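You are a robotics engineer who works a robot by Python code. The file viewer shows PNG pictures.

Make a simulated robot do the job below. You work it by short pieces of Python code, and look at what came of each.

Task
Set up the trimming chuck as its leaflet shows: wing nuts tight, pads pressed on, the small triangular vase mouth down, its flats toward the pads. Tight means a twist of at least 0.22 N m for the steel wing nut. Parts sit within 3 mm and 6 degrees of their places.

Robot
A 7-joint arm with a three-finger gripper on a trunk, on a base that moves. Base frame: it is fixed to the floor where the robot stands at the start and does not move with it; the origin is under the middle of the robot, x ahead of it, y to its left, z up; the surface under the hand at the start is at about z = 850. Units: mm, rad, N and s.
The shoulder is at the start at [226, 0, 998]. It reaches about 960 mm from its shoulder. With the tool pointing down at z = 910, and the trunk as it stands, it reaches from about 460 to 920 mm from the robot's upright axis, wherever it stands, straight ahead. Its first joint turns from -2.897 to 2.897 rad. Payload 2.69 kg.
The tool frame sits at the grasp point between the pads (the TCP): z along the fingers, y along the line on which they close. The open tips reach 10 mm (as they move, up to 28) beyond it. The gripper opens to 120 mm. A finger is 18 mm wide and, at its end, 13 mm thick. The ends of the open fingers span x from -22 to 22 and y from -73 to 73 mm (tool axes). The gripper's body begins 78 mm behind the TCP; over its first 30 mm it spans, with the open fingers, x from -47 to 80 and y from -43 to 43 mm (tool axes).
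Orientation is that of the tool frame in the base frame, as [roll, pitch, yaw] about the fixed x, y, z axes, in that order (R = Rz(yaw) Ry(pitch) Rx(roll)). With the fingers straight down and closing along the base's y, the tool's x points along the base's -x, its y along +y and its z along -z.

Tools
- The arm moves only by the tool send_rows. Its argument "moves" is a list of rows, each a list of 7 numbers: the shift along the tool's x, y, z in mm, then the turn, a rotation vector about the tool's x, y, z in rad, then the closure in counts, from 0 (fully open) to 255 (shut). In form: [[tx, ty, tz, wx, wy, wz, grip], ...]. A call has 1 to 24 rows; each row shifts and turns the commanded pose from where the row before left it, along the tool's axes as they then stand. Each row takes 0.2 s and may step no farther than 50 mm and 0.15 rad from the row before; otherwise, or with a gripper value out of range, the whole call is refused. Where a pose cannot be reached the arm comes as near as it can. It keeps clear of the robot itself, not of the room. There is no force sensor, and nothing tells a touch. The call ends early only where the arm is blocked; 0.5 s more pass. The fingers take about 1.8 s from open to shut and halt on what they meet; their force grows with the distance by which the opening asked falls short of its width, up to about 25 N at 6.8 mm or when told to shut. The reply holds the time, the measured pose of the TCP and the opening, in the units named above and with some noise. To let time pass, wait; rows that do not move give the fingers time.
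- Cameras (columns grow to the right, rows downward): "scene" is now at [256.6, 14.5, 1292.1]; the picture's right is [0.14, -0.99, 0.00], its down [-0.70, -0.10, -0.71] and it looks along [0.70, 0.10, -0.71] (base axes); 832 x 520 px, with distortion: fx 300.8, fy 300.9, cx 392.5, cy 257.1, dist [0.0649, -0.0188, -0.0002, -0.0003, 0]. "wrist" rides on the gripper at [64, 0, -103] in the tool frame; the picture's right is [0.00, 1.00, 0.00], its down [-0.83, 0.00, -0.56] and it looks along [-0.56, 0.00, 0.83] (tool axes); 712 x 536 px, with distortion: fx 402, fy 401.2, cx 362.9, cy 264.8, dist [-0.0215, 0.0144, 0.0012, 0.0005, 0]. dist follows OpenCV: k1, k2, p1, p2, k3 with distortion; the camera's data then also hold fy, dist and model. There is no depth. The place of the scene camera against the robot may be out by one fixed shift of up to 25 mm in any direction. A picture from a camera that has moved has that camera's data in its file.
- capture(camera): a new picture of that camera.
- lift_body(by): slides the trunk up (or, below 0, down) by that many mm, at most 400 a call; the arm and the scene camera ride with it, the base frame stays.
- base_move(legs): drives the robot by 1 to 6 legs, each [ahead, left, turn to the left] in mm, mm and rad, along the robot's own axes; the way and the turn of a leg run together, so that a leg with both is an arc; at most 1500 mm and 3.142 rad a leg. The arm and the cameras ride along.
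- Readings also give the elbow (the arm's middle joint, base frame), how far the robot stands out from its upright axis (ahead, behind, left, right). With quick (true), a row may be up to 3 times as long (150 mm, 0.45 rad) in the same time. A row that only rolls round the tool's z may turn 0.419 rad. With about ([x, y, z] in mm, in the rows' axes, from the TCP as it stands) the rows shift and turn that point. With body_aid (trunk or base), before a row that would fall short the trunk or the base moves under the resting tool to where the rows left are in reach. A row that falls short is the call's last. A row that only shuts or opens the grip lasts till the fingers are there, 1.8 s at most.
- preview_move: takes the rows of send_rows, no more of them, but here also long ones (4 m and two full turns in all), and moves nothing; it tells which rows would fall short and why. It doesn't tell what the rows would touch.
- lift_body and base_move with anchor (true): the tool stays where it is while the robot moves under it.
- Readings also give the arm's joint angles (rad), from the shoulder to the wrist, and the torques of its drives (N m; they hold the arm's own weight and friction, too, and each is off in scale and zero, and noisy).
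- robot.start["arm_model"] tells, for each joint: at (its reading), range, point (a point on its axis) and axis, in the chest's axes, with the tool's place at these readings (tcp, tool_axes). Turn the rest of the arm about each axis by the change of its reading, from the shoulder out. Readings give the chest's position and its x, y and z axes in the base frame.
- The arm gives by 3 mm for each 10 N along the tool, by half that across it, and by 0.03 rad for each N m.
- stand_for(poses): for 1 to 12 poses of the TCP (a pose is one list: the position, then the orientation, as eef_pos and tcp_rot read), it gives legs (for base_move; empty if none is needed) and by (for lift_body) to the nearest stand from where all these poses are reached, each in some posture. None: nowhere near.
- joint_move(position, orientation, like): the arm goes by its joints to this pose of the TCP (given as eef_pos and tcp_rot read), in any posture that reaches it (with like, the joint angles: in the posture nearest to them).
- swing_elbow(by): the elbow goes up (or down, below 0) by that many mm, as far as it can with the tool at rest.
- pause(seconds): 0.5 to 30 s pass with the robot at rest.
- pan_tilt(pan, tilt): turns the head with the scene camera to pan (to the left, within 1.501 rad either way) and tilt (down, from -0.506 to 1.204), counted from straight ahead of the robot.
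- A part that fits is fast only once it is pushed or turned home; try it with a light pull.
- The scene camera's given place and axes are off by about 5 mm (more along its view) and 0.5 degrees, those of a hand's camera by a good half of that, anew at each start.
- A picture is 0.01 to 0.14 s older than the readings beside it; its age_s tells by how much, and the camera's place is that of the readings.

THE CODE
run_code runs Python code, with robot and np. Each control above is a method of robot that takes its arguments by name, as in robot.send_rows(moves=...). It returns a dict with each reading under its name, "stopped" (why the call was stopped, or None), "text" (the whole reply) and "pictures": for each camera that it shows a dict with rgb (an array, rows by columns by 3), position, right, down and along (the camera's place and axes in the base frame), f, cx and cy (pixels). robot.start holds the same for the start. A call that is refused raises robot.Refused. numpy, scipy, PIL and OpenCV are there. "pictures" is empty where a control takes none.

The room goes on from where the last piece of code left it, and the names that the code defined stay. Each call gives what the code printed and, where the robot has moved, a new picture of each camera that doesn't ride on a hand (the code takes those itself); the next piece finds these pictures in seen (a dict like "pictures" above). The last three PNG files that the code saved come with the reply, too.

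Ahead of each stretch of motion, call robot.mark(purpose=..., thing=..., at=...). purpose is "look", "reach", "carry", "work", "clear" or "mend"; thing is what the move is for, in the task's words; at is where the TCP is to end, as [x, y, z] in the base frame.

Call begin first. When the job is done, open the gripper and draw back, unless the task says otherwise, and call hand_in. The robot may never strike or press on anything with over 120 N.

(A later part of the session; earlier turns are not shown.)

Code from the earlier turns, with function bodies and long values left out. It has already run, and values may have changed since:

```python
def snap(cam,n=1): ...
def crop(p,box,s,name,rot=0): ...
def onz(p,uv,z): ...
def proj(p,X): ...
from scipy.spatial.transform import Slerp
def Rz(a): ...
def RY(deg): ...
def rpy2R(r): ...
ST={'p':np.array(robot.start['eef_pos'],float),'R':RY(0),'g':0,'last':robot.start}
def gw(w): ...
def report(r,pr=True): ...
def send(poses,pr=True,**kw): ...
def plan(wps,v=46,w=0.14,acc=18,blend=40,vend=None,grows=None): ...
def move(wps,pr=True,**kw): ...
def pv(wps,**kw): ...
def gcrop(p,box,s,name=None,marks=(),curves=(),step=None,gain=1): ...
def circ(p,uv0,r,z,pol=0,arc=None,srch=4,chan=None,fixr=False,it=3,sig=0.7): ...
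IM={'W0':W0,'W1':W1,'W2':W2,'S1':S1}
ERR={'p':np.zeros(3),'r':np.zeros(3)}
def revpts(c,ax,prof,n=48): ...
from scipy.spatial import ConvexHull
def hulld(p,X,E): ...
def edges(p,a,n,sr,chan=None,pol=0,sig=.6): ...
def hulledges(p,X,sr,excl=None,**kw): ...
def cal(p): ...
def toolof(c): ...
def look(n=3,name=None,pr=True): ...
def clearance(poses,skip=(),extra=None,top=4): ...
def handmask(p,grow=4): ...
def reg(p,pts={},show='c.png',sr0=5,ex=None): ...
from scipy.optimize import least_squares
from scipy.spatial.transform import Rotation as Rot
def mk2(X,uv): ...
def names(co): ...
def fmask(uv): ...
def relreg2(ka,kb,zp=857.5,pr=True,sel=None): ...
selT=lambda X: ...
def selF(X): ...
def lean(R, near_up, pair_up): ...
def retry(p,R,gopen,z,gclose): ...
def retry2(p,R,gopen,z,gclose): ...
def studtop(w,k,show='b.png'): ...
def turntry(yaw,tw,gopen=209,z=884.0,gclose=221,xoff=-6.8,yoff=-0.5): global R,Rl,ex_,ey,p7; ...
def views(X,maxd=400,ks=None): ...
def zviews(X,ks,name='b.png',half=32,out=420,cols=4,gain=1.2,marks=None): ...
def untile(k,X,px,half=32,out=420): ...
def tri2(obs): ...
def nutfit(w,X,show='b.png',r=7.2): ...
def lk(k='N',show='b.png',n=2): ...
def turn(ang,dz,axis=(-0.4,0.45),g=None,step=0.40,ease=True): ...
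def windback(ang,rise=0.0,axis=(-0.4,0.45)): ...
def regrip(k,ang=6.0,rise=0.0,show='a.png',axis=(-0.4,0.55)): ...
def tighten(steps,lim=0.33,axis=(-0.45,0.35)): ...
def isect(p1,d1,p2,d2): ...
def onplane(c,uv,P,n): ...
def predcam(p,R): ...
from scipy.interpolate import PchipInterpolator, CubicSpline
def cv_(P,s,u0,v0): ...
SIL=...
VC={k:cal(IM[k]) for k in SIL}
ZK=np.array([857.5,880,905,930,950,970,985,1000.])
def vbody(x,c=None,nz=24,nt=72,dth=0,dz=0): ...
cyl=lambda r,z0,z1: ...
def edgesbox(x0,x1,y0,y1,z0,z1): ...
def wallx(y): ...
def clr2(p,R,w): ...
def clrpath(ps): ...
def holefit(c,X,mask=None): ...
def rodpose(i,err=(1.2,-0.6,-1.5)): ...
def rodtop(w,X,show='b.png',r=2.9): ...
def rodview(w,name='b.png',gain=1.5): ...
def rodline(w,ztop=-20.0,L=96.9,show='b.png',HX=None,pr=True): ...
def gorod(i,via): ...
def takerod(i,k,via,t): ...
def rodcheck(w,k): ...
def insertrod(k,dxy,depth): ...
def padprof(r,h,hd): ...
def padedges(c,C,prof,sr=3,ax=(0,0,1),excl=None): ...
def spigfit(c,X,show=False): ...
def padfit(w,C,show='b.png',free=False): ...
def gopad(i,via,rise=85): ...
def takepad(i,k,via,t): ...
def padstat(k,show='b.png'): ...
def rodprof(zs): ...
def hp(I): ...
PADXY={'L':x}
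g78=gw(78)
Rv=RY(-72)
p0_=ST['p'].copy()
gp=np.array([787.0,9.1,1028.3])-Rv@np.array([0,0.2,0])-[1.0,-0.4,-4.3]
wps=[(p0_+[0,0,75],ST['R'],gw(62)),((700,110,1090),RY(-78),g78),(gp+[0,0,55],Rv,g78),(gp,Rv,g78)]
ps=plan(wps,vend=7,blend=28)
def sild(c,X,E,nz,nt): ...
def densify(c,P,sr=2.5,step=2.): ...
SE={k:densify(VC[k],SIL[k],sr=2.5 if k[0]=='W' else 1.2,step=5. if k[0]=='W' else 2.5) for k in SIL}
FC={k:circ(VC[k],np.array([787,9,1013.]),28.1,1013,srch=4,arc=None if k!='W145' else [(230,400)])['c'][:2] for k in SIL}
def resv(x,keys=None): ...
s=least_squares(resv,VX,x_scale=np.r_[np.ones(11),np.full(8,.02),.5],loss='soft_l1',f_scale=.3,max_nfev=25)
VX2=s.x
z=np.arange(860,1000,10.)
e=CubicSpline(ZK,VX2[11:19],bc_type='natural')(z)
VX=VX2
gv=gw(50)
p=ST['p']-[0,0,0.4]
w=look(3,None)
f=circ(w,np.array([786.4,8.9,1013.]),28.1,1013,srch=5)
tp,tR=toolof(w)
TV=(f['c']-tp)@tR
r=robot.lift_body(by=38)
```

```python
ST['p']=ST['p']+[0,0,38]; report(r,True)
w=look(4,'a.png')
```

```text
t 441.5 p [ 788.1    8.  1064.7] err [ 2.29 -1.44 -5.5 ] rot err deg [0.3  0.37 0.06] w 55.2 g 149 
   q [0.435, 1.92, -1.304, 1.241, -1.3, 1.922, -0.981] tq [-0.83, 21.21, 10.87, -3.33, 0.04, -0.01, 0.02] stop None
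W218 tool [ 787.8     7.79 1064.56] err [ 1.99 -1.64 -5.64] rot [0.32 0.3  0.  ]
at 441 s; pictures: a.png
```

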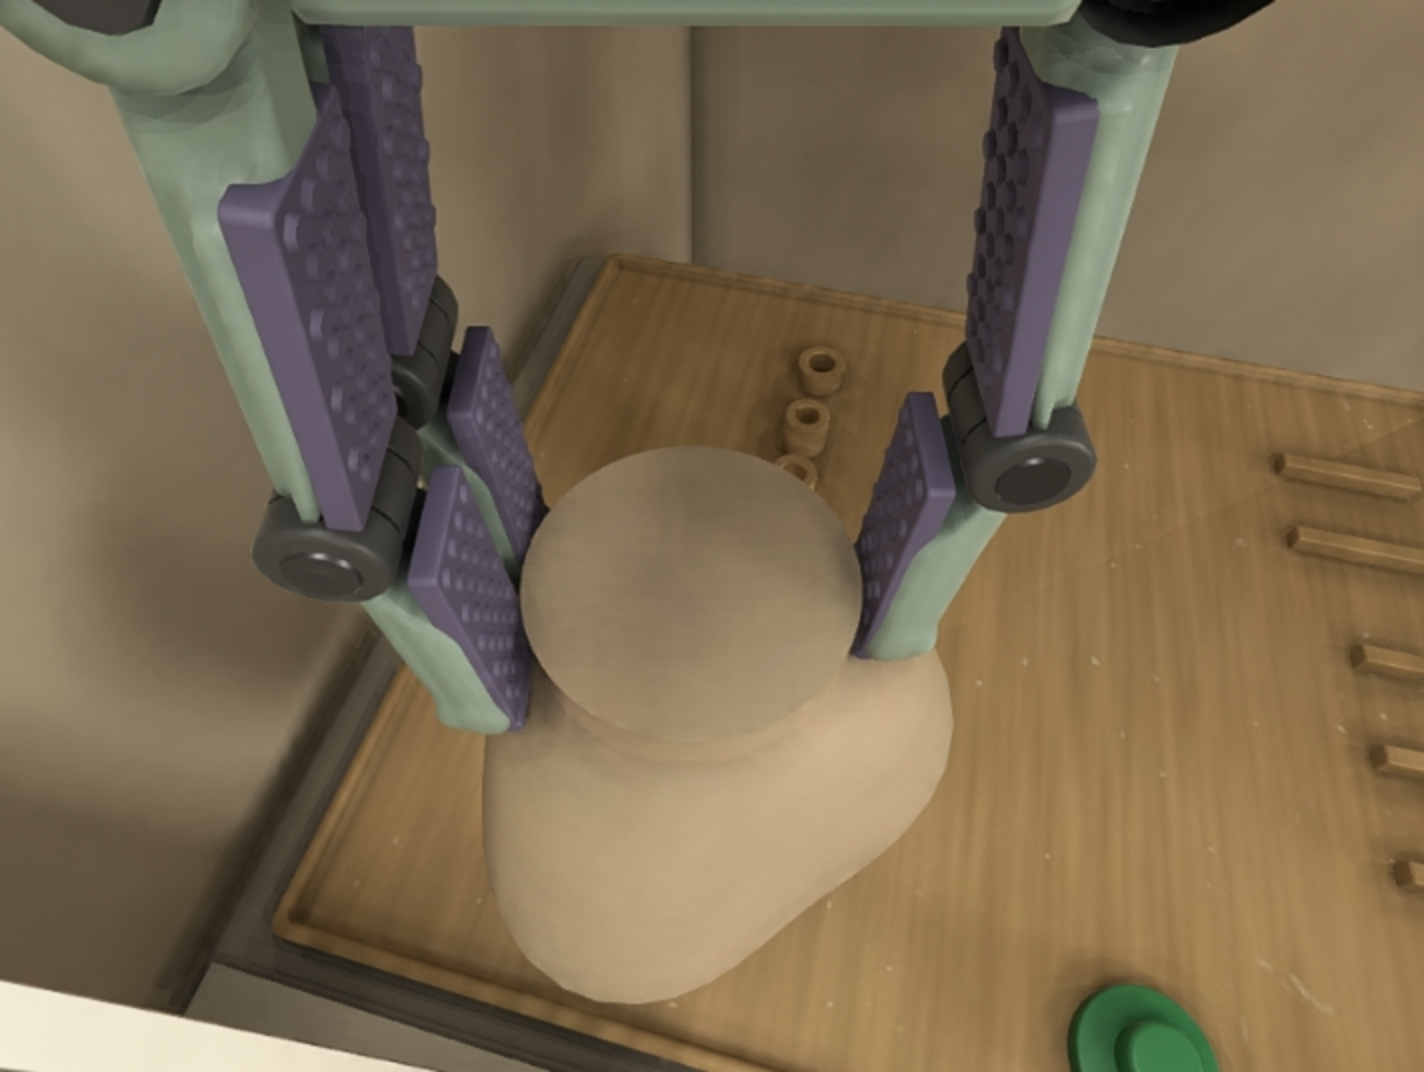

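```python
NZ,NT=40,60
VL=vbody(np.r_[0,0,0,VX[3:]],nz=NZ,nt=NT,dz=-1013)
VLd=vbody(np.r_[0,0,0,VX[3:]],nz=70,nt=180,dz=-1013)
def vR(x): return Rot.from_rotvec(np.radians([x[3],x[4],0])).as_matrix()@Rz(np.radians(x[5]))
def outline(c,X,n=160):
    uv=proj(c,X); ctr=uv.mean(0); d=uv-ctr; a=np.arctan2(d[:,1],d[:,0]); r=np.hypot(*d.T); b=((a+np.pi)/(2*np.pi)*n).astype(int)%n
    P=np.array([uv[np.where(b==i)[0][r[b==i].argmax()]] for i in range(n) if (b==i).any()])
    t=np.roll(P,-2,0)-np.roll(P,2,0); nn=np.c_[t[:,1],-t[:,0]]; return P,nn/np.linalg.norm(nn,axis=1)[:,None]
def vasefit(c,x0,show='b.png',fixz=None,usemask=True,sr0=4,pr=True):
    x=np.array(x0,float); H,W=c['rgb'].shape[:2]; M=handmask(IM[c['id']]) if (usemask and c['f']>350) else np.zeros((H,W),bool)
    tt=np.radians(np.arange(0,360,4)); FL=28.1*np.c_[np.cos(tt),np.sin(tt),0*tt]; sc=np.linalg.norm(c['position']-x[:3])/c['f']
    for sr in (sr0,2):
        R=vR(x); P,n=outline(c,VLd@R.T+x[:3]); F=proj(c,FL@R.T+x[:3]); Fn=proj(c,FL*1.01@R.T+x[:3])-F; Fn/=np.linalg.norm(Fn,axis=1)[:,None]
        inb=lambda P:(P[:,0]>5)&(P[:,0]<W-6)&(P[:,1]>5)&(P[:,1]<H-6)
        HF=ConvexHull(proj(c,np.r_[FL,FL-[0,0,13]]@R.T+x[:3])); ok=inb(P)&((P@HF.equations[:,:2].T+HF.equations[:,2]).max(1)>3)
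        ok[ok]&=~M[P[ok,1].astype(int),P[ok,0].astype(int)]
        E,g=edges(c,P[ok],n[ok],sr); E=E[g>.3*np.median(g)]
        okf=inb(F); EF,g=edges(c,F[okf],Fn[okf],sr); gf=g>.3*np.median(g); EF=EF[gf]; nf=Fn[okf][gf]; FLk=FL[okf][gf]; R0_=R.copy()
        FLw=FLk@R0_.T
        def rs(x):
            R=vR(x); Rt=Rot.from_rotvec(np.radians([x[3],x[4],0])).as_matrix(); u=FLw-np.outer(FLw@Rt[:,2],Rt[:,2])
            return np.r_[sild(c,VL@R.T+x[:3],E,NZ,NT),((EF-proj(c,u+x[:3]))*nf).sum(1),(x[2]-(x0[2] if fixz is None else fixz))/(1.0 if fixz is None else .05),x[3:5]/3]
        s=least_squares(rs,x,loss='cauchy',f_scale=.5,diff_step=None,x_scale=1,max_nfev=15); x=s.x
    mouth=x[:3]+vR(x)@[0,0,-155.5]
    if pr: print('vase foot',np.round(x[:3],2),'tilt',np.round(x[3:5],2),'angle %.2f'%x[5],'mouth',np.round(mouth,2),'n',len(E),len(EF),'med',np.round(np.median(abs(s.fun)),2))
    if show:
        P,_=outline(c,VLd@vR(x).T+x[:3]); A=np.r_[P,proj(c,FL@vR(x).T+x[:3])]; lo=A.min(0)-30; hi=A.max(0)+30; k=max(2,int(1000/(hi-lo).max()))
        im=gcrop(c,(*lo,*hi),k,None,curves=[A],marks=E[::6]); (im.rotate(180) if c['f']>350 else im).save(show)
    return x
tp,tR=toolof(w)
xv=vasefit(w,np.r_[tp+tR@TV,0,0,82.2])
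def vintool(w,x): tp,tR=toolof(w); return (x[:3]-tp)@tR,tR.T@vR(x)
tv,Rtv=vintool(w,xv); print(tv,np.round(Rtv,4))
# tool orientation that stands the vase upright with a corner at 123.37 deg
Rfin=Rz(np.radians(123.37))@Rtv.T; Rcmd=Rot.from_rotvec(-ERR['r']).as_matrix()@Rfin
print(np.degrees(Rot.from_matrix(Rcmd@ST['R'].T).as_rotvec()))
PCV=np.mean([PADXY[k] for k in 'NRL'],0); print(PCV)
```

```text
vase foot [ 787.85    7.99 1049.59] tilt [-0.06  0.16] angle 82.02 mouth [787.41   7.82 894.09] n 86 74 med 0.11
[ 0.07  0.15 14.97] [[ 0.9   0.44  0.01]
 [ 0.44 -0.9  -0.  ]
 [ 0.01  0.   -1.  ]]
[-0.1   0.1  41.35]
[584.64 255.29]
at 441 s; pictures: b.png
```

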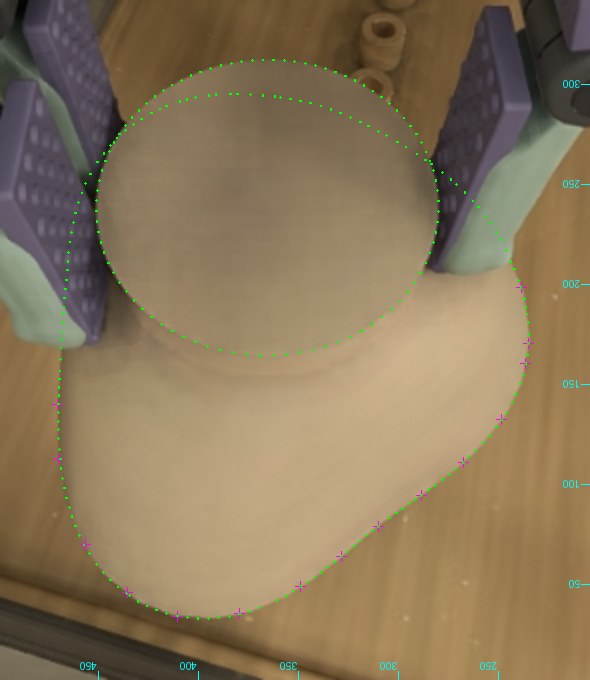

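```python
Rcmd=Rot.from_rotvec(-np.radians([0.25,0.2,0.03])).as_matrix()@Rfin
ev=np.array([1.2,-0.7,-5.2]); ctrv=np.r_[584.7,255.35]
def vcmd(zmouth): return np.r_[ctrv,zmouth+155.5]-Rfin@tv-ev
vp=vbody(np.r_[0,0,0,VX[3:]],nz=30,nt=48,dz=-1013)@Rtv.T+tv
p0_=ST['p'].copy(); top=vcmd(995)
Rm=lambda u:Slerp([0,1],Rot.from_matrix([ST['R'],Rcmd]))(u).as_matrix()
wps=[(np.r_[p0_[0]-8,p0_[1]-2,top[2]-12],Rm(0.1),gv),((690,50,top[2]+2),Rm(0.5),gv),(top,Rcmd,gv),(vcmd(950),Rcmd,gv)]
ps=plan(wps,v=40,acc=12,vend=7,blend=18)
fine=plan(wps,v=8,acc=8,vend=8,blend=18)
clearance([(p+ev,R,g) for p,R,g in fine],skip=('vase','vasetop','tray'),extra=vp,top=6); pv(wps,v=40,acc=12,vend=7,blend=18); print(np.round([p for p,_,_ in ps],1))
```

```text
clear: [('rodR', 6.3), ('rodL', 7.1), ('rodN', 7.6), ('cone', 50.3), ('slR0', 63.4), ('slN0', 63.5)]
16 rows; every row is in reach
[[ 784.8    9.2 1081.4]
 [ 782.8    8.7 1103.7]
 [ 779.8    7.9 1137.2]
 [ 763.7   14.3 1160.8]
 [ 730.5   30.4 1166.2]
 [ 697.8   47.1 1171.3]
 [ 676.6   76.  1172.4]
 [ 659.4  109.1 1172.1]
 [ 642.3  142.3 1171.8]
 [ 625.1  175.5 1171.5]
 [ 607.9  208.7 1171.1]
 [ 592.9  237.7 1170.8]
 [ 584.5  254.  1162.8]
 [ 583.6  255.8 1145.3]
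 [ 583.6  255.8 1132.2]
 [ 583.6  255.8 1125.7]]
at 441 s; pictures: scene
```

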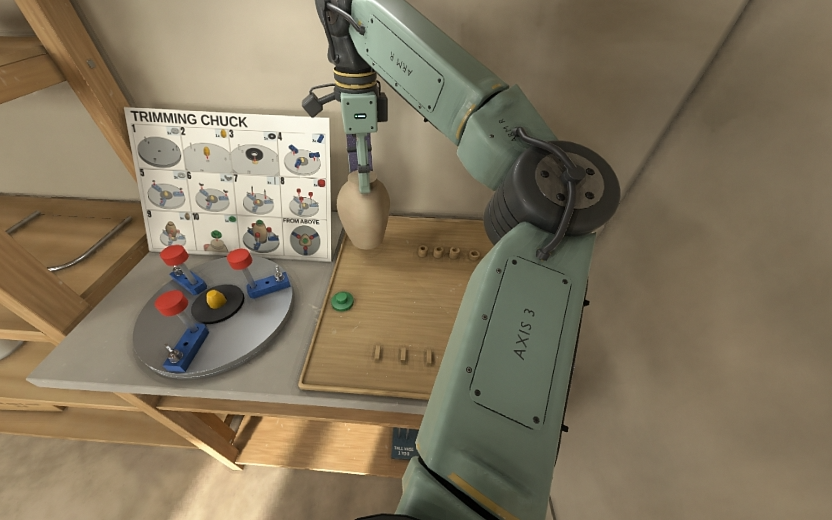

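```python
wps[-1]=(vcmd(970),Rcmd,gv)
move(wps,v=38,acc=12,vend=6,blend=14)
w=look(4,'a.png'); w=reg(w,show=None); tp,tR=toolof(w)
Rn=tR@Rtv; xv=vasefit(w,np.r_[tp+tR@tv,0,0,np.degrees(np.arctan2(Rn[1,0],Rn[0,0]))],show='b.png'); print(vintool(w,xv)[0])
```

```text
t 442.7 p [ 781.3    7.2 1119.4] err [ 197.72 -248.63  -26.27] rot err deg [ -0.04   0.23 -38.69] w 55.2 g 149 
   q [0.394, 2.004, -1.278, 1.127, -1.267, 2.002, -1.065] tq [-1.23, 22.7, 11.25, -1.93, -0.11, -0.18, 0.09] stop stopped in row 5: the arm was blocked; the commanded pose is now the measured one
STOPPED clock: 442.7
eef_pos: [781.3, 7.2, 1119.4]
tcp_rot: [-3.136, -0.004, 1.931]
gripper_width: 55.2
joint angles: [0.394, 2.004, -1.278, 1.127, -1.267, 2.002, -1.065]
joint torques: [-1.23, 22.7, 11.25, -1.93, -0.11, -0.18, 0.09]
elbow: [549.1, -216.4, 1196.1]
joints allow a turn about the tool's z of: [4.014, -1.92]
trunk travel left (down, up): [-612.0, 1.0]
robot x, y, heading: [8.2, -123.2, 0.001]
stands out: [824.0, 306.0, 306.0, 306.0]
chest position: [136.8, -125.2, 1034.6]
chest axes: [[1.0, -0.0002, -0.0009], [0.0002, 1.0, 0.0002], [0.0009, -0.0002, 1.0]]
head pan, tilt: [0.143, 0.784]
stopped in row 5: the arm was blocked; the commanded pose is now the measured one
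Traceback (most recent call last):
  File "code263", line 2, in <module>
    move(wps,v=38,acc=12,vend=6,blend=14)
    ~~~~^^^^^^^^^^^^^^^^^^^^^^^^^^^^^^^^^
  File "code5", line 52, in move
    def move(wps,pr=True,**kw): return send(plan(wps,**kw),pr)
                                       ~~~~^^^^^^^^^^^^^^^^^^^
  File "code5", line 28, in send
    if r['stopped']: print('STOPPED',r['text']); raise RuntimeError('stopped')
                                                 ^^^^^^^^^^^^^^^^^^^^^^^^^^^^^
RuntimeError: stopped
at 443 s; pictures: scene
```

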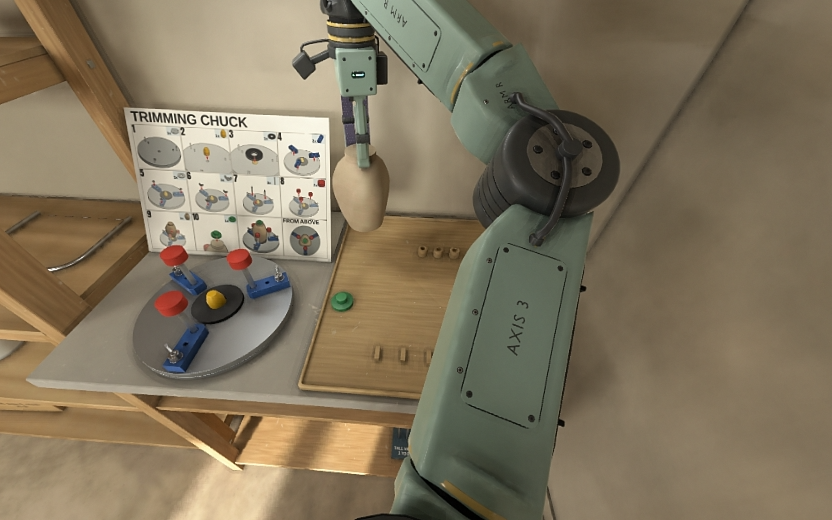

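```python
L=ST['last']; ST['p']=np.array(L['eef_pos'],float); ST['R']=rpy2R(L['tcp_rot']); ST['g']=int(round(gv))
robot.mark(purpose='look',thing='space above the wrist',at=list(ST['p']))
r=robot.pan_tilt(pan=0.25,tilt=0.2); report(r,True)
s=snap('scene',3); s['id']='S13'; IM['S13']=s; crop(s,(0,0,832,520),2,'a.png')
```

```text
t 444.1 p [ 781.5    8.  1118.9] err [ 0.2  0.8 -0.5] rot err deg [ 0.04 -0.11 -0.  ] w 55.2 g 149 
   q [0.394, 2.004, -1.278, 1.129, -1.267, 2.002, -1.063] tq [-0.22, 21.44, 10.17, -2.8, -0.07, -0.12, 0.04] stop None
at 444 s; pictures: scene, a.png
```

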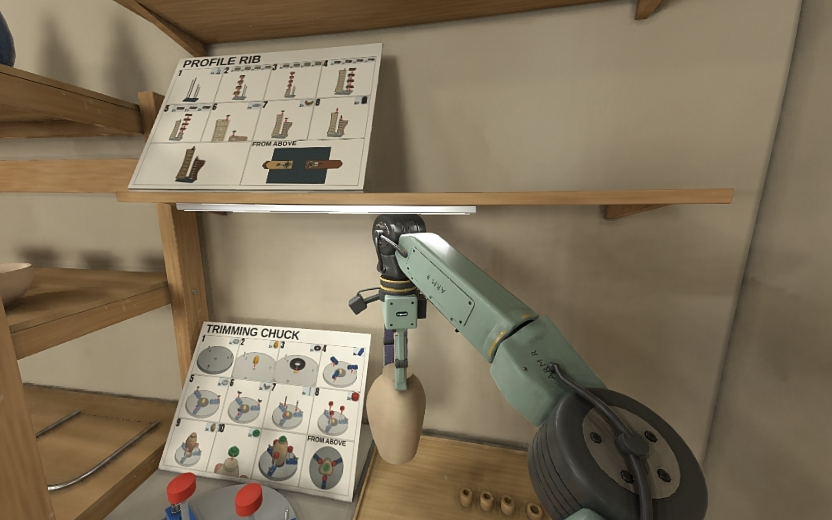

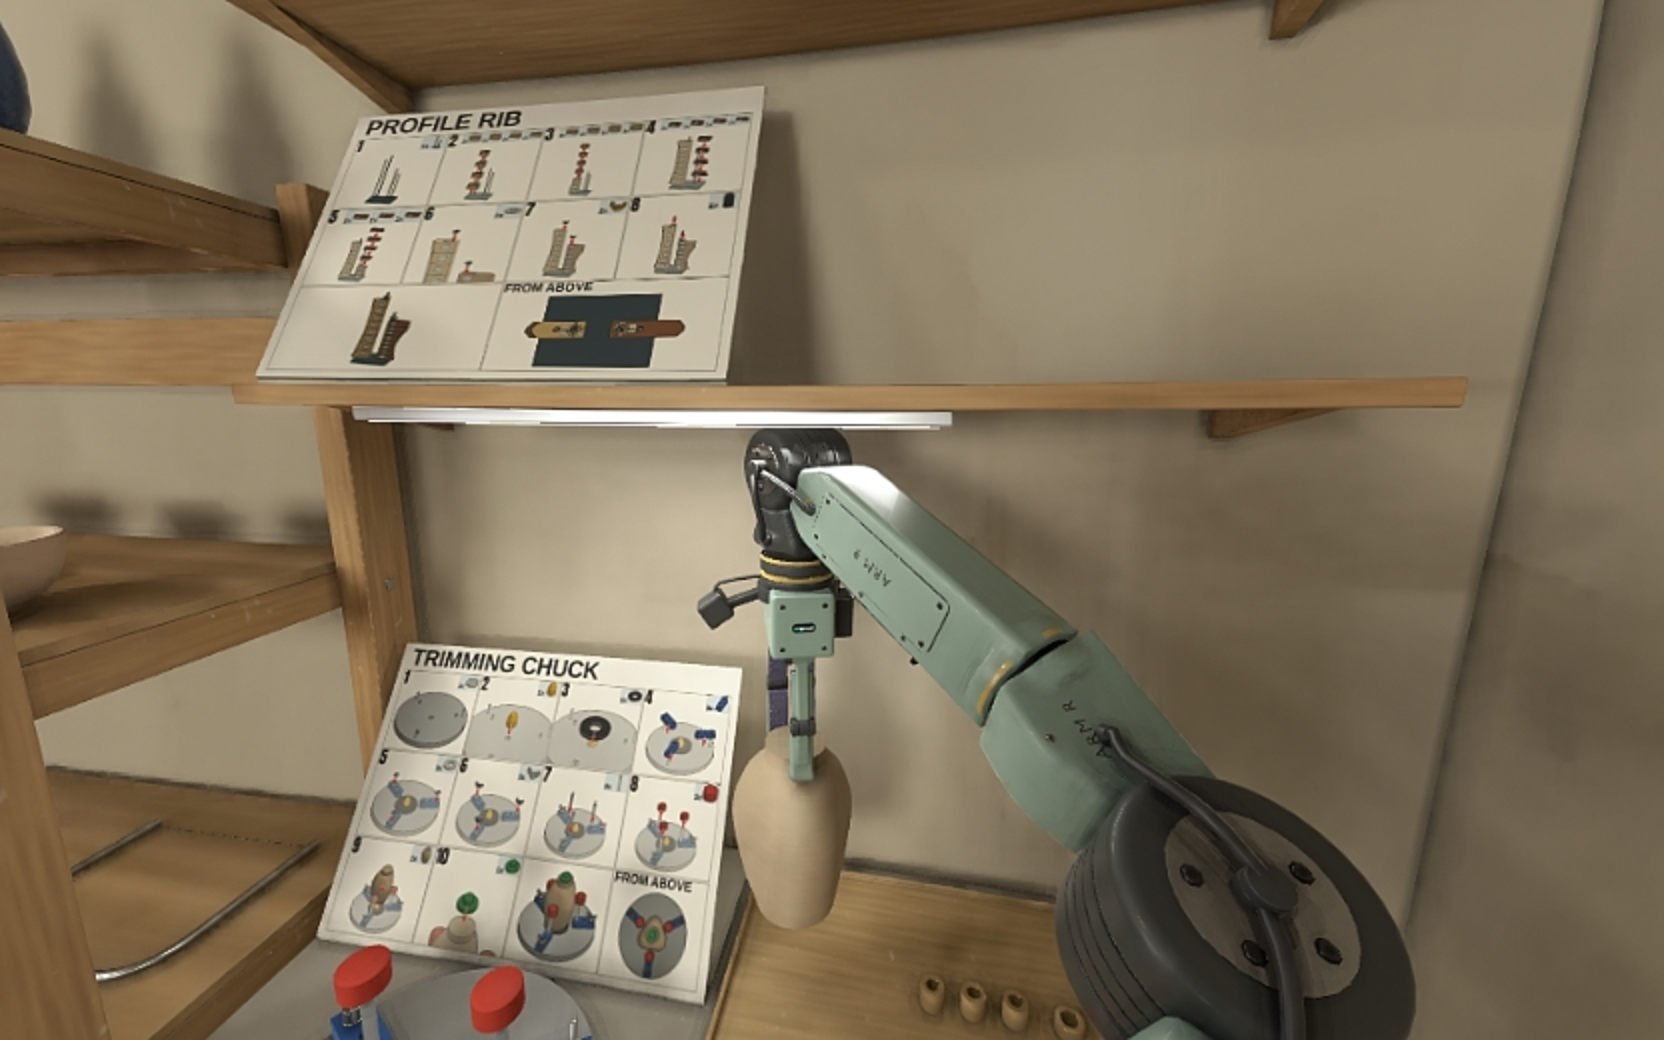

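```python
c=cal(s); print(c['position'])
gcrop(c,(340,170,500,260),9,'a.png'); gcrop(c,(580,170,750,240),8,'b.png'); gcrop(c,(100,165,260,235),8,'c.png')
nw=np.array([1,0.066,0]); nw/=np.linalg.norm(nw); Pw=np.array([952,-7,0.])
for nm,uv in [('bracketR low',(604,219)),('bracketR top',(604,205)),('bracketL low',(226,215)),('upper shelf back',(420,29)),('upper bracket low',(635,19))]: print(nm,onplane(c,uv,Pw,nw))
for nm,uv in [('front lower L',(118,201)),('front lower M',(400,204)),('front lower R',(732,203)),('front upper M',(400,192)),('lamp bottom',(400,213)),('leaf L',(128,189)),('leaf R',(363,190))]:
    print(nm,[np.round(onplane(c,uv,Pw-d*nw,nw)).tolist() for d in (150,200,250,300)])
print('chuck leaflet',onz(c,np.array([[159,468.],[352,501]]),850))
```

```text
[ 296.74 -104.65 1411.13]
bracketR low [ 974.88 -353.71 1370.44]
bracketR top [ 974.66 -350.26 1396.9 ]
bracketL low [ 920.79  465.88 1367.38]
upper shelf back [ 951.07    7.08 1723.81]
upper bracket low [ 974.84 -353.   1702.93]
front lower L [[764.0, 561.0, 1399.0], [718.0, 496.0, 1400.0], [673.0, 430.0, 1402.0], [627.0, 365.0, 1403.0]]
front lower M [[801.0, 9.0, 1401.0], [751.0, -2.0, 1402.0], [702.0, -13.0, 1403.0], [652.0, -24.0, 1404.0]]
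front lower R [[831.0, -446.0, 1402.0], [778.0, -412.0, 1403.0], [726.0, -379.0, 1404.0], [674.0, -345.0, 1405.0]]
front upper M [[801.0, 9.0, 1421.0], [751.0, -2.0, 1420.0], [702.0, -13.0, 1419.0], [652.0, -24.0, 1418.0]]
lamp bottom [[801.0, 9.0, 1386.0], [751.0, -2.0, 1389.0], [702.0, -13.0, 1391.0], [653.0, -24.0, 1394.0]]
leaf L [[766.0, 534.0, 1422.0], [720.0, 472.0, 1421.0], [674.0, 409.0, 1420.0], [628.0, 346.0, 1419.0]]
leaf R [[796.0, 73.0, 1424.0], [747.0, 56.0, 1423.0], [698.0, 38.0, 1422.0], [650.0, 21.0, 1420.0]]
chuck leaflet [[722.59 503.88 850.  ]
 [748.49  85.11 850.  ]]
at 444 s; pictures: a.png, b.png, c.png
```

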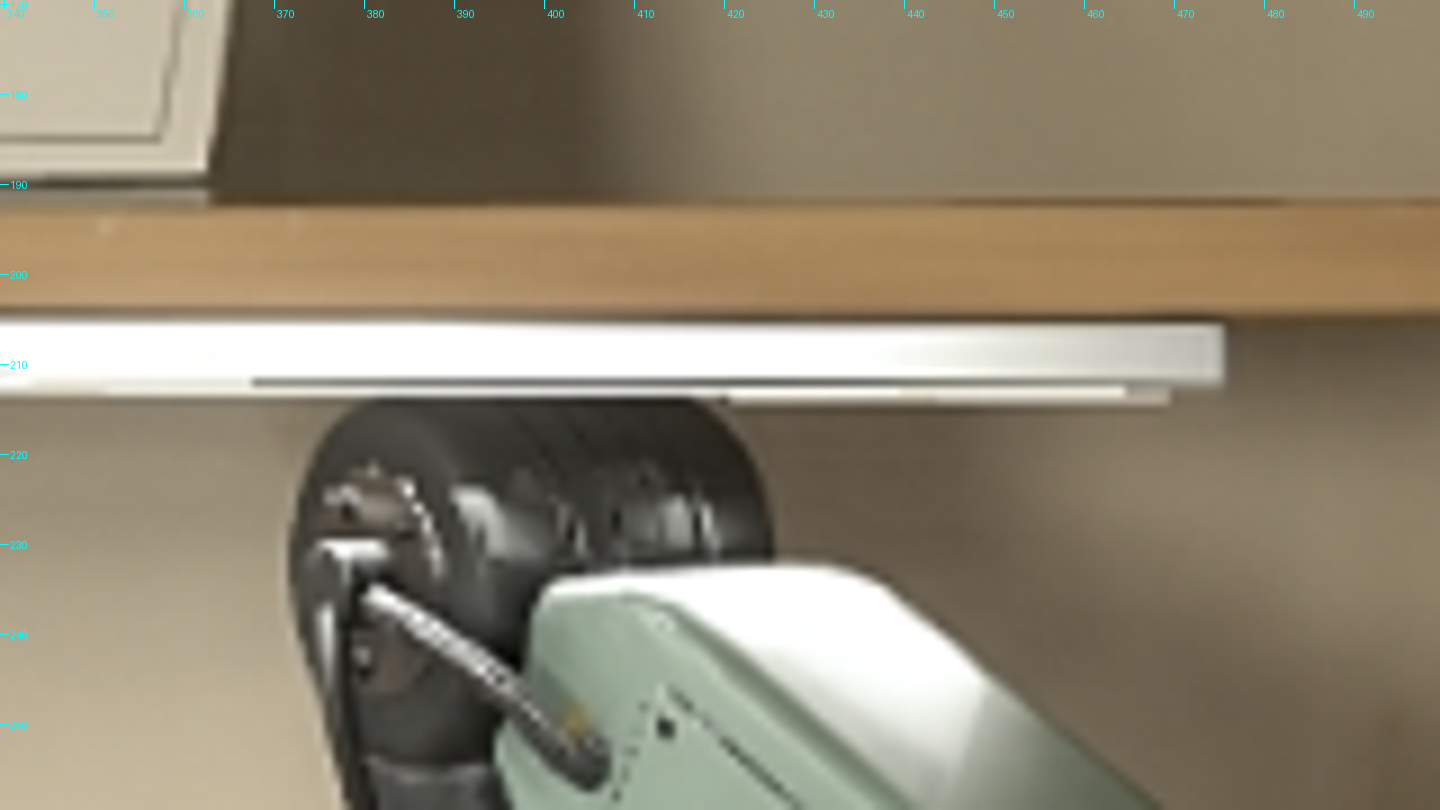

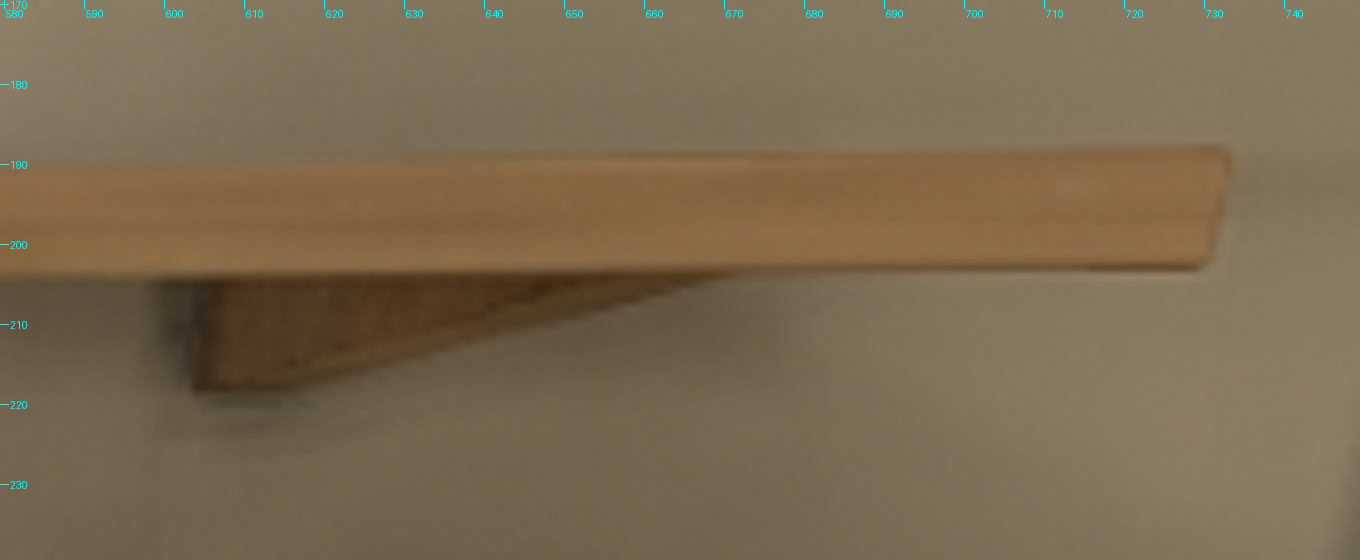

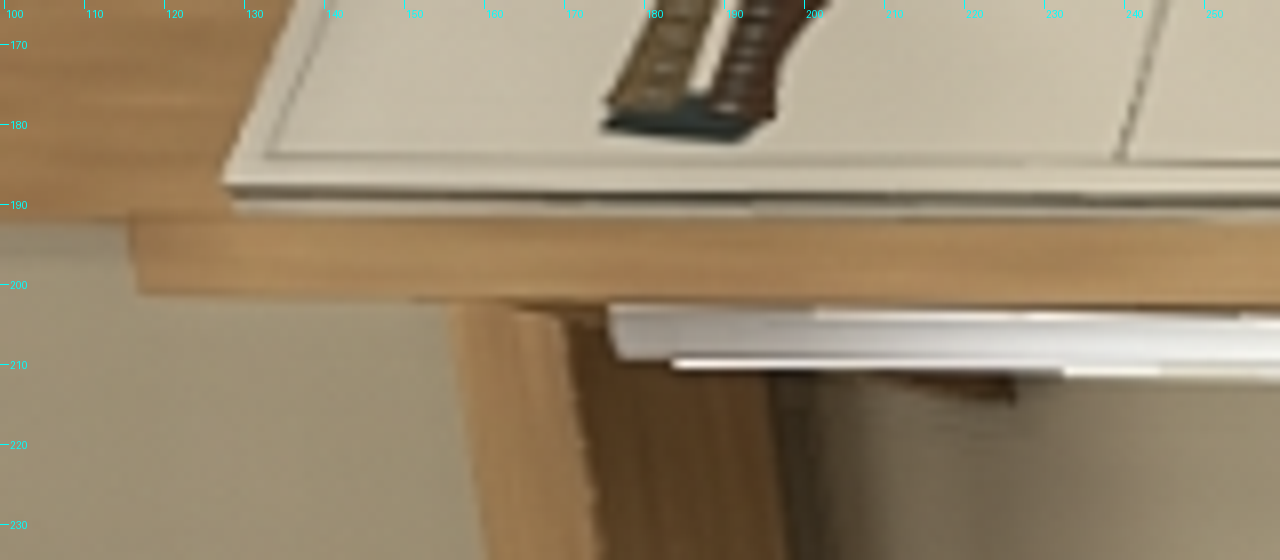

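```python
r=robot.pan_tilt(pan=0.5,tilt=0.6); report(r,True)
w=look(4,None); tp,tR=toolof(w); Rn=tR@Rtv
xv=vasefit(w,np.r_[tp+tR@tv,0,0,np.degrees(np.arctan2(Rn[1,0],Rn[0,0]))],show='b.png'); tv2,Rtv2=vintool(w,xv); print(tv,tv2,np.degrees(Rot.from_matrix(Rtv2@Rtv.T).as_rotvec()))
tv,Rtv=tv2,Rtv2; Rfin=Rz(np.radians(123.37))@Rtv.T; Rcmd=Rfin.copy(); ev=np.array([0.3,0.3,-1.0])
p0_=ST['p'].copy(); top=vcmd(995)
Rm=lambda u:Slerp([0,1],Rot.from_matrix([ST['R'],Rcmd]))(u).as_matrix()
wps=[(p0_+[-12,-2,-18],Rm(0.03),gv),((640,10,1102),Rm(0.4),gv),((606,80,top[2]+2),Rm(0.65),gv),(top,Rcmd,gv),(vcmd(970),Rcmd,gv)]
fine=plan(wps,v=8,acc=8,vend=8,blend=16)
clearance([(p+ev,R,g) for p,R,g in fine],skip=('vase','vasetop','tray'),extra=vp,top=6); pv(wps,v=30,acc=10,vend=6,blend=16)
def shelfclr(ps): return round(min(max((745-0.066*p[1]-20)-(p[0]+56),1387-(p[2]+270)) for p,R,g in ps),1)
print('shelf',shelfclr(fine[2:]))
```

```text
t 445.3 p [ 781.5    8.  1118.9] err [ 0.2  0.8 -0.5] rot err deg [ 0.04 -0.11 -0.  ] w 55.2 g 149 
   q [0.394, 2.004, -1.278, 1.129, -1.267, 2.002, -1.063] tq [-0.12, 21.57, 10.37, -3.1, -0.03, -0.08, 0.03] stop None
W219 tool [ 781.26    7.47 1118.71] err [-0.04  0.27 -0.69] rot [-0.02 -0.1  -0.  ]
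vase foot [ 781.34    7.54 1103.71] tilt [-0.02  0.27] angle 84.67 mouth [780.62   7.48 948.21] n 81 70 med 0.12
[ 0.07  0.15 14.97] [-0.01  0.17 15.  ] [ 0.03  0.3  -0.02]
clear: [('rodR', 10.0), ('rodL', 10.2), ('rodN', 11.2), ('green', 50.3), ('cone', 69.1), ('studR', 80.9)]
19 rows; every row is in reach
shelf 14.2
at 445 s; pictures: scene, b.png
```

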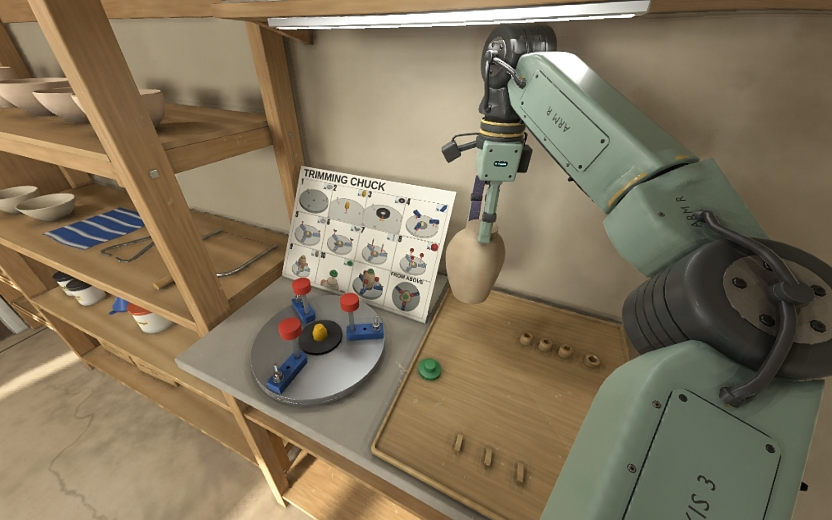

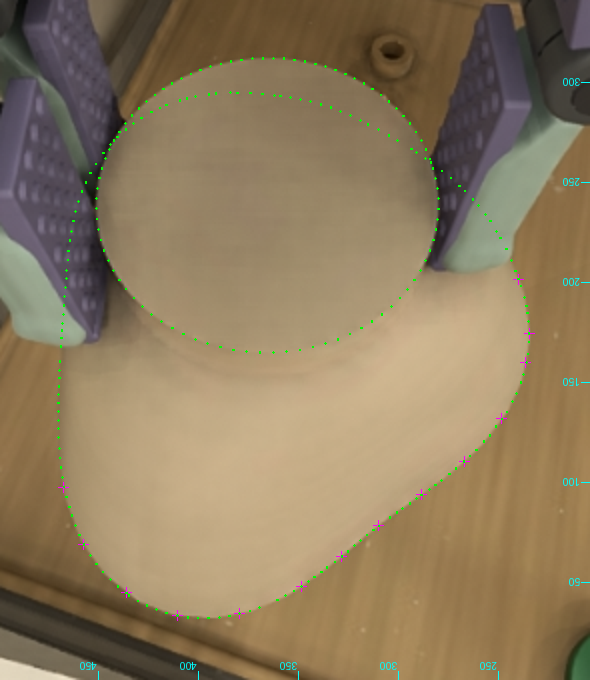

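```python
robot.mark(purpose='carry',thing='vase',at=[584.7,255.4,1048.1])
move(wps,v=30,acc=10,vend=6,blend=16)
w=look(4,'a.png'); w=reg(w,show=None); tp,tR=toolof(w)
Rn=tR@Rtv; xv=vasefit(w,np.r_[tp+tR@tv,0,0,np.degrees(np.arctan2(Rn[1,0],Rn[0,0]))],show='b.png'); print(vintool(w,xv)[0])
```

```text
t 449.5 p [ 584.4  254.7 1142. ] err [ 0.07 -0.19  0.5 ] rot err deg [-0.09  0.07 -0.25] w 55.2 g 149 
   q [-0.068, 2.103, -1.283, 1.285, -1.101, 1.958, -1.077] tq [-0.84, 17.67, 9.48, -5.09, 0.08, -0.01, 0.03] stop None
W220 tool [ 583.94  255.22 1141.3 ] err [-0.39  0.33 -0.2 ] rot [-0.09  0.04 -0.22]
reg W220 adj [0.15 0.02 0.  ] [ 0.   -0.02 -0.  ] n 88 med px 0.22 pts [] 
  tool [ 584.09  255.24 1141.3 ] err [-0.23  0.35 -0.19] [-0.09  0.02 -0.22]
vase foot [ 584.08  255.42 1126.42] tilt [-0.09 -0.03] angle 123.14 mouth [584.15 255.17 970.92] n 88 65 med 0.16
[ 0.08  0.17 14.89]
at 450 s; pictures: scene, a.png, b.png
```

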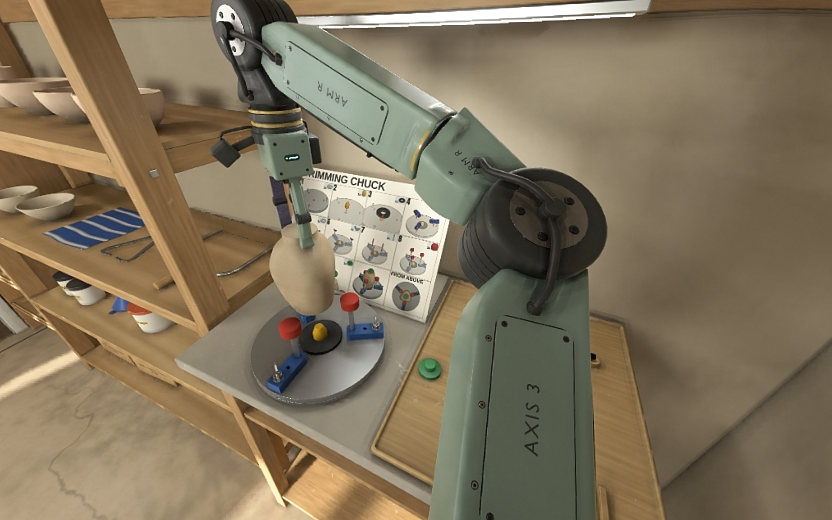

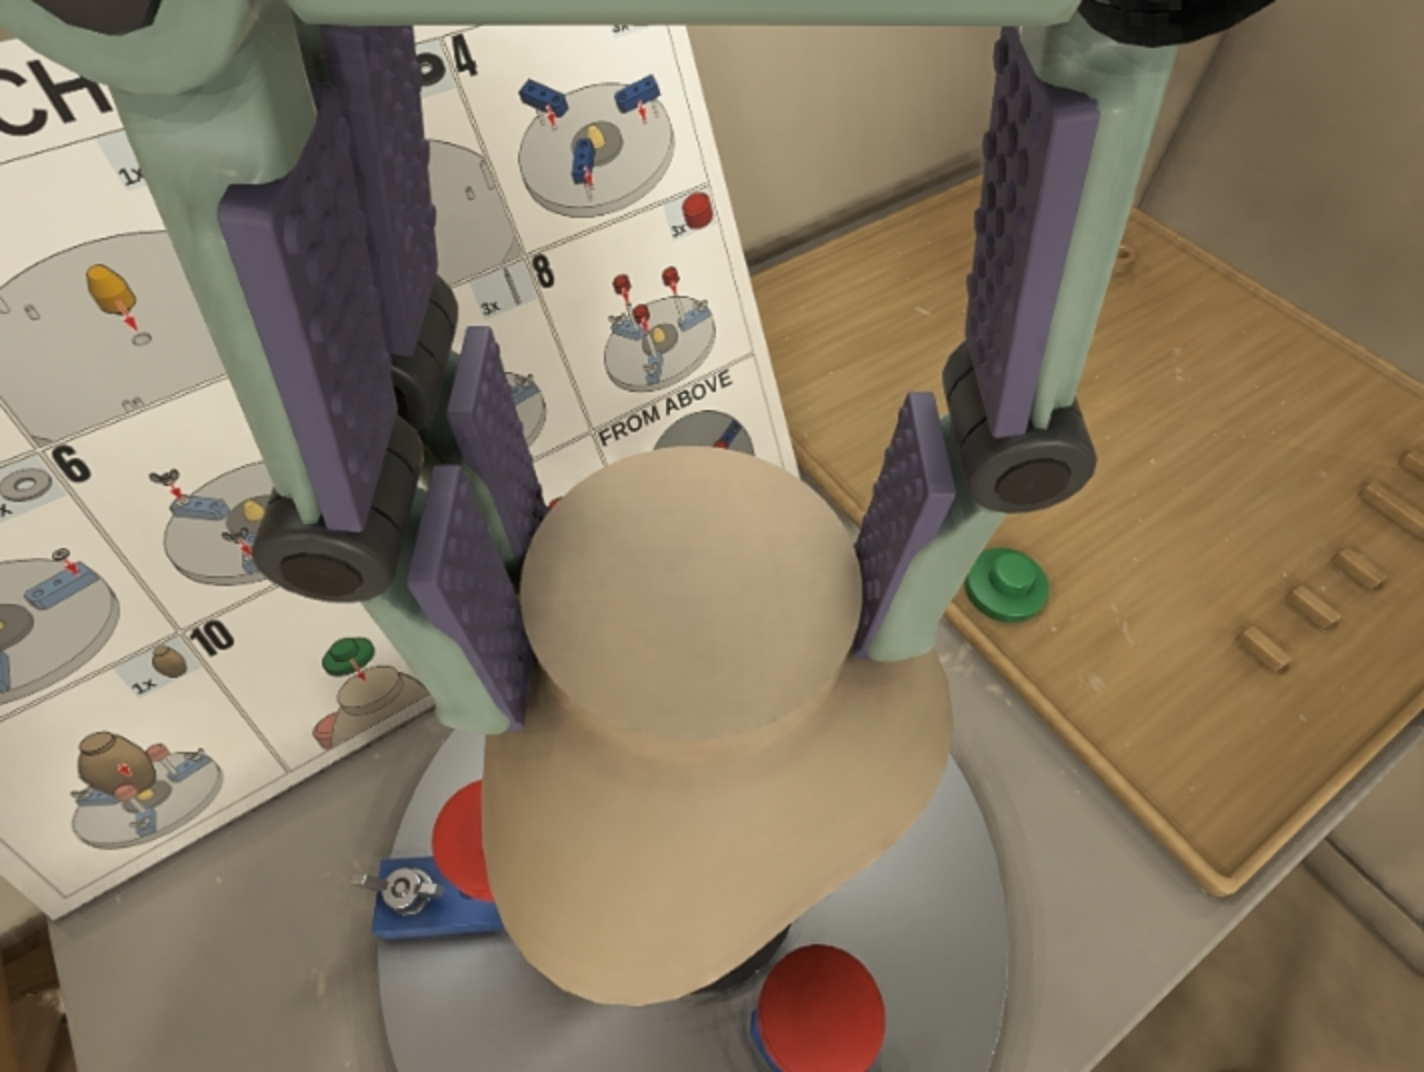

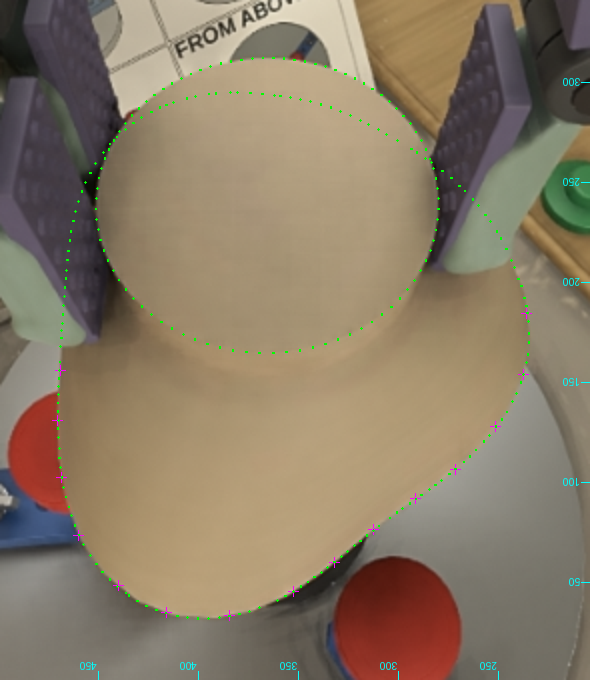

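```python
Rn=Rz(np.radians(0.2))@ST['R']; p=ST['p']+[0.55,0.05,0]
move([(p-[0,0,10],Rn,gv),(p-[0,0,85.3],Rn,gv)],v=12,acc=6,vend=4,blend=4)
w=look(4,'a.png'); w=reg(w,show=None); tp,tR=toolof(w)
Rn=tR@Rtv; xv=vasefit(w,np.r_[tp+tR@tv,0,0,np.degrees(np.arctan2(Rn[1,0],Rn[0,0]))],show=None); print(vintool(w,xv)[0])
```

```text
t 451.8 p [ 586.   254.2 1056.3] err [ 1.12 -0.74  0.1 ] rot err deg [-0.2  -0.    0.12] w 55.2 g 149 
   q [0.003, 1.988, -1.33, 1.497, -1.159, 1.822, -1.014] tq [-0.23, 17.75, 10.97, -4.99, -0.01, -0.03, 0.05] stop None
W221 tool [ 585.19  254.61 1055.82] err [ 0.32 -0.34 -0.38] rot [-0.14 -0.03  0.14]
reg W221 adj [-0.5   0.04 -0.  ] [-0.01  0.06  0.  ] n 83 med px 0.48 pts [] 
  tool [ 584.69  254.64 1055.81] err [-0.19 -0.3  -0.38] [-0.14  0.03  0.14]
vase foot [ 584.76  254.78 1040.9 ] tilt [-0.11  0.04] angle 123.67 mouth [584.66 254.49 885.4 ] n 85 75 med 0.13
[-0.    0.18 14.91]
at 452 s; pictures: scene, a.png
```

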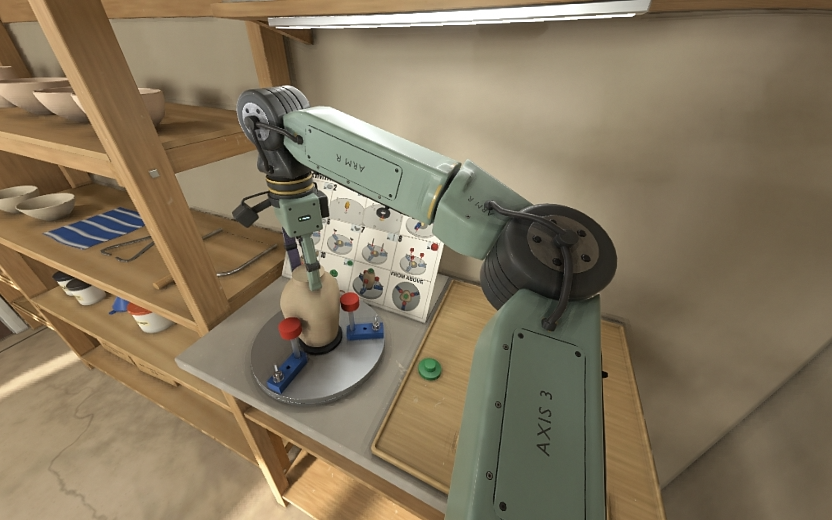

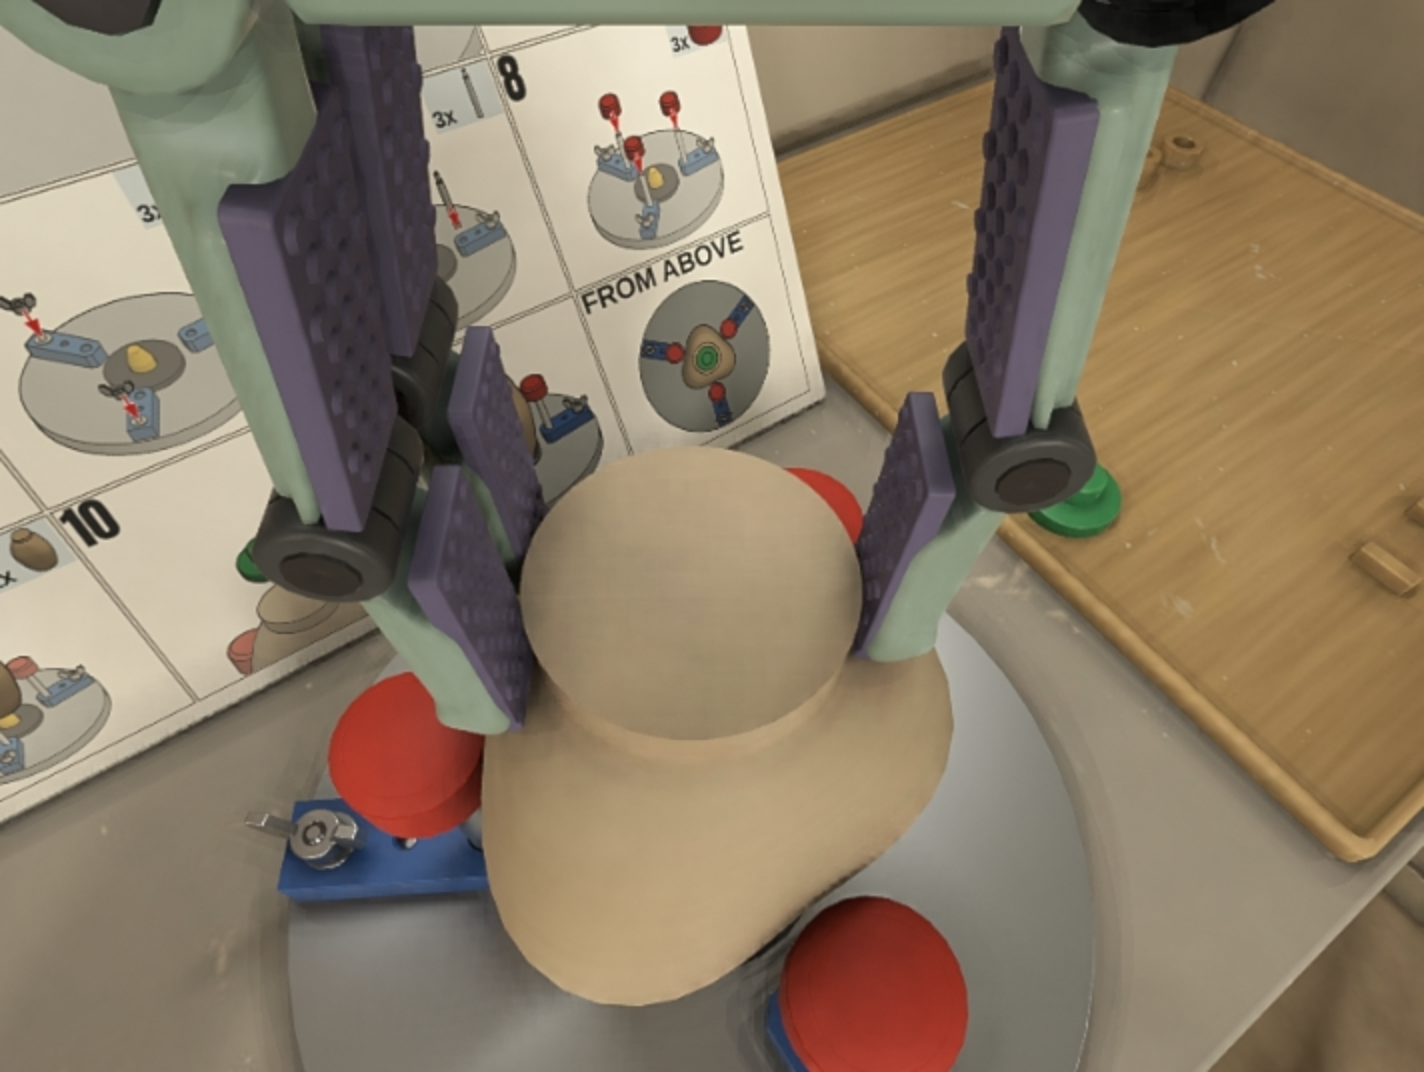

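```python
Rn=Rz(np.radians(-0.2))@ST['R']; p=ST['p']+[0,0.6,0]
move([(p-[0,0,3],Rn,gv),(p-[0,0,9.6],Rn,gv)],v=3.2,acc=3,vend=1.5,blend=1)
w=look(3,None); w=reg(w,show=None); tp,tR=toolof(w)
Rn=tR@Rtv; xv=vasefit(w,np.r_[tp+tR@tv,0,0,np.degrees(np.arctan2(Rn[1,0],Rn[0,0]))],show=None); print(vintool(w,xv)[0])
```

```text
t 452.7 p [ 584.9  254.3 1049.7] err [ 0.02 -1.24  3.1 ] rot err deg [-0.1  -0.06  0.21] w 55.2 g 149 
   q [0.005, 1.979, -1.335, 1.51, -1.164, 1.812, -1.009] tq [-1.0, 14.5, 7.6, -3.38, 0.09, -0.13, 0.01] stop None
W222 tool [ 585.19  254.59 1049.34] err [ 0.31 -0.96  2.74] rot [-0.1  -0.07  0.24]
reg W222 adj [-0.75  0.1   0.12] [0.   0.07 0.  ] n 80 med px 0.43 pts [] 
  tool [ 584.44  254.68 1049.46] err [-0.44 -0.86  2.86] [-0.1  -0.    0.24]
vase foot [ 584.55  254.84 1034.57] tilt [-0.03  0.11] angle 123.59 mouth [584.24 254.76 879.07] n 87 75 med 0.12
[-0.04  0.21 14.89]
at 453 s; pictures: scene
```

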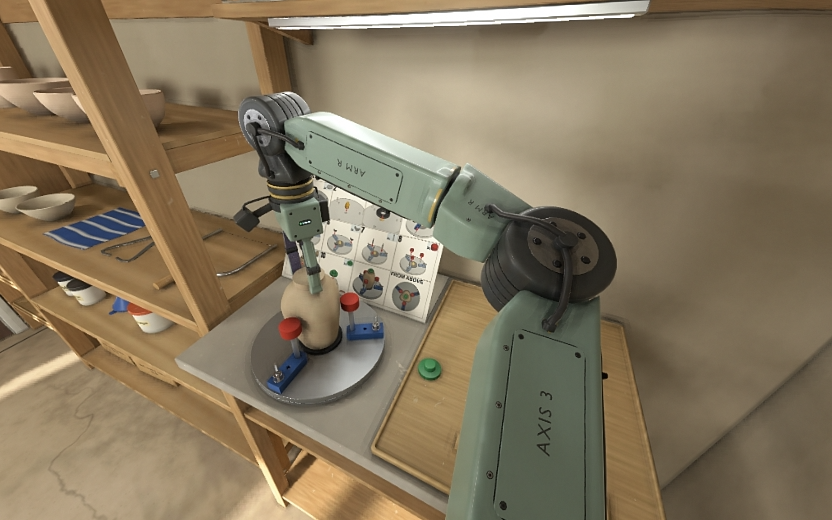

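```python
RC=[]
for kk in ('W202','W203','W210','W213','W187','W173'):
    c=cal(IM[kk]); M=handmask(IM[kk]); E=hulledges(c,revpts([584.8,254.8,870.5],(0,0,1),[(0,44),(7.5,44)]),4,pol=1,excl=lambda u,v:M[np.clip(v.astype(int),0,535),np.clip(u.astype(int),0,711)]); RC.append((c,E))
s=least_squares(lambda x:np.concatenate([hulld(c,revpts([x[0],x[1],870.5],(0,0,1),[(0,x[2]),(x[3],x[2])],n=96),E) for c,E in RC]),[584.8,254.8,44,7.5],loss='cauchy',f_scale=.4,diff_step=1e-4); print('ring x,y,r,thickness',s.x,np.median(abs(s.fun)))
sc=snap('scene',6); c=cal(sc); uv=proj(c,np.array([584.7,255.4,920.]))
gcrop(sc,(uv[0]-60,uv[1]-65,uv[0]+70,uv[1]+55),9,'a.png',gain=1.3)
```

```text
ring x,y,r,thickness [584.61 253.99  43.78   7.42] 0.34365775540028665
at 453 s; pictures: a.png
```

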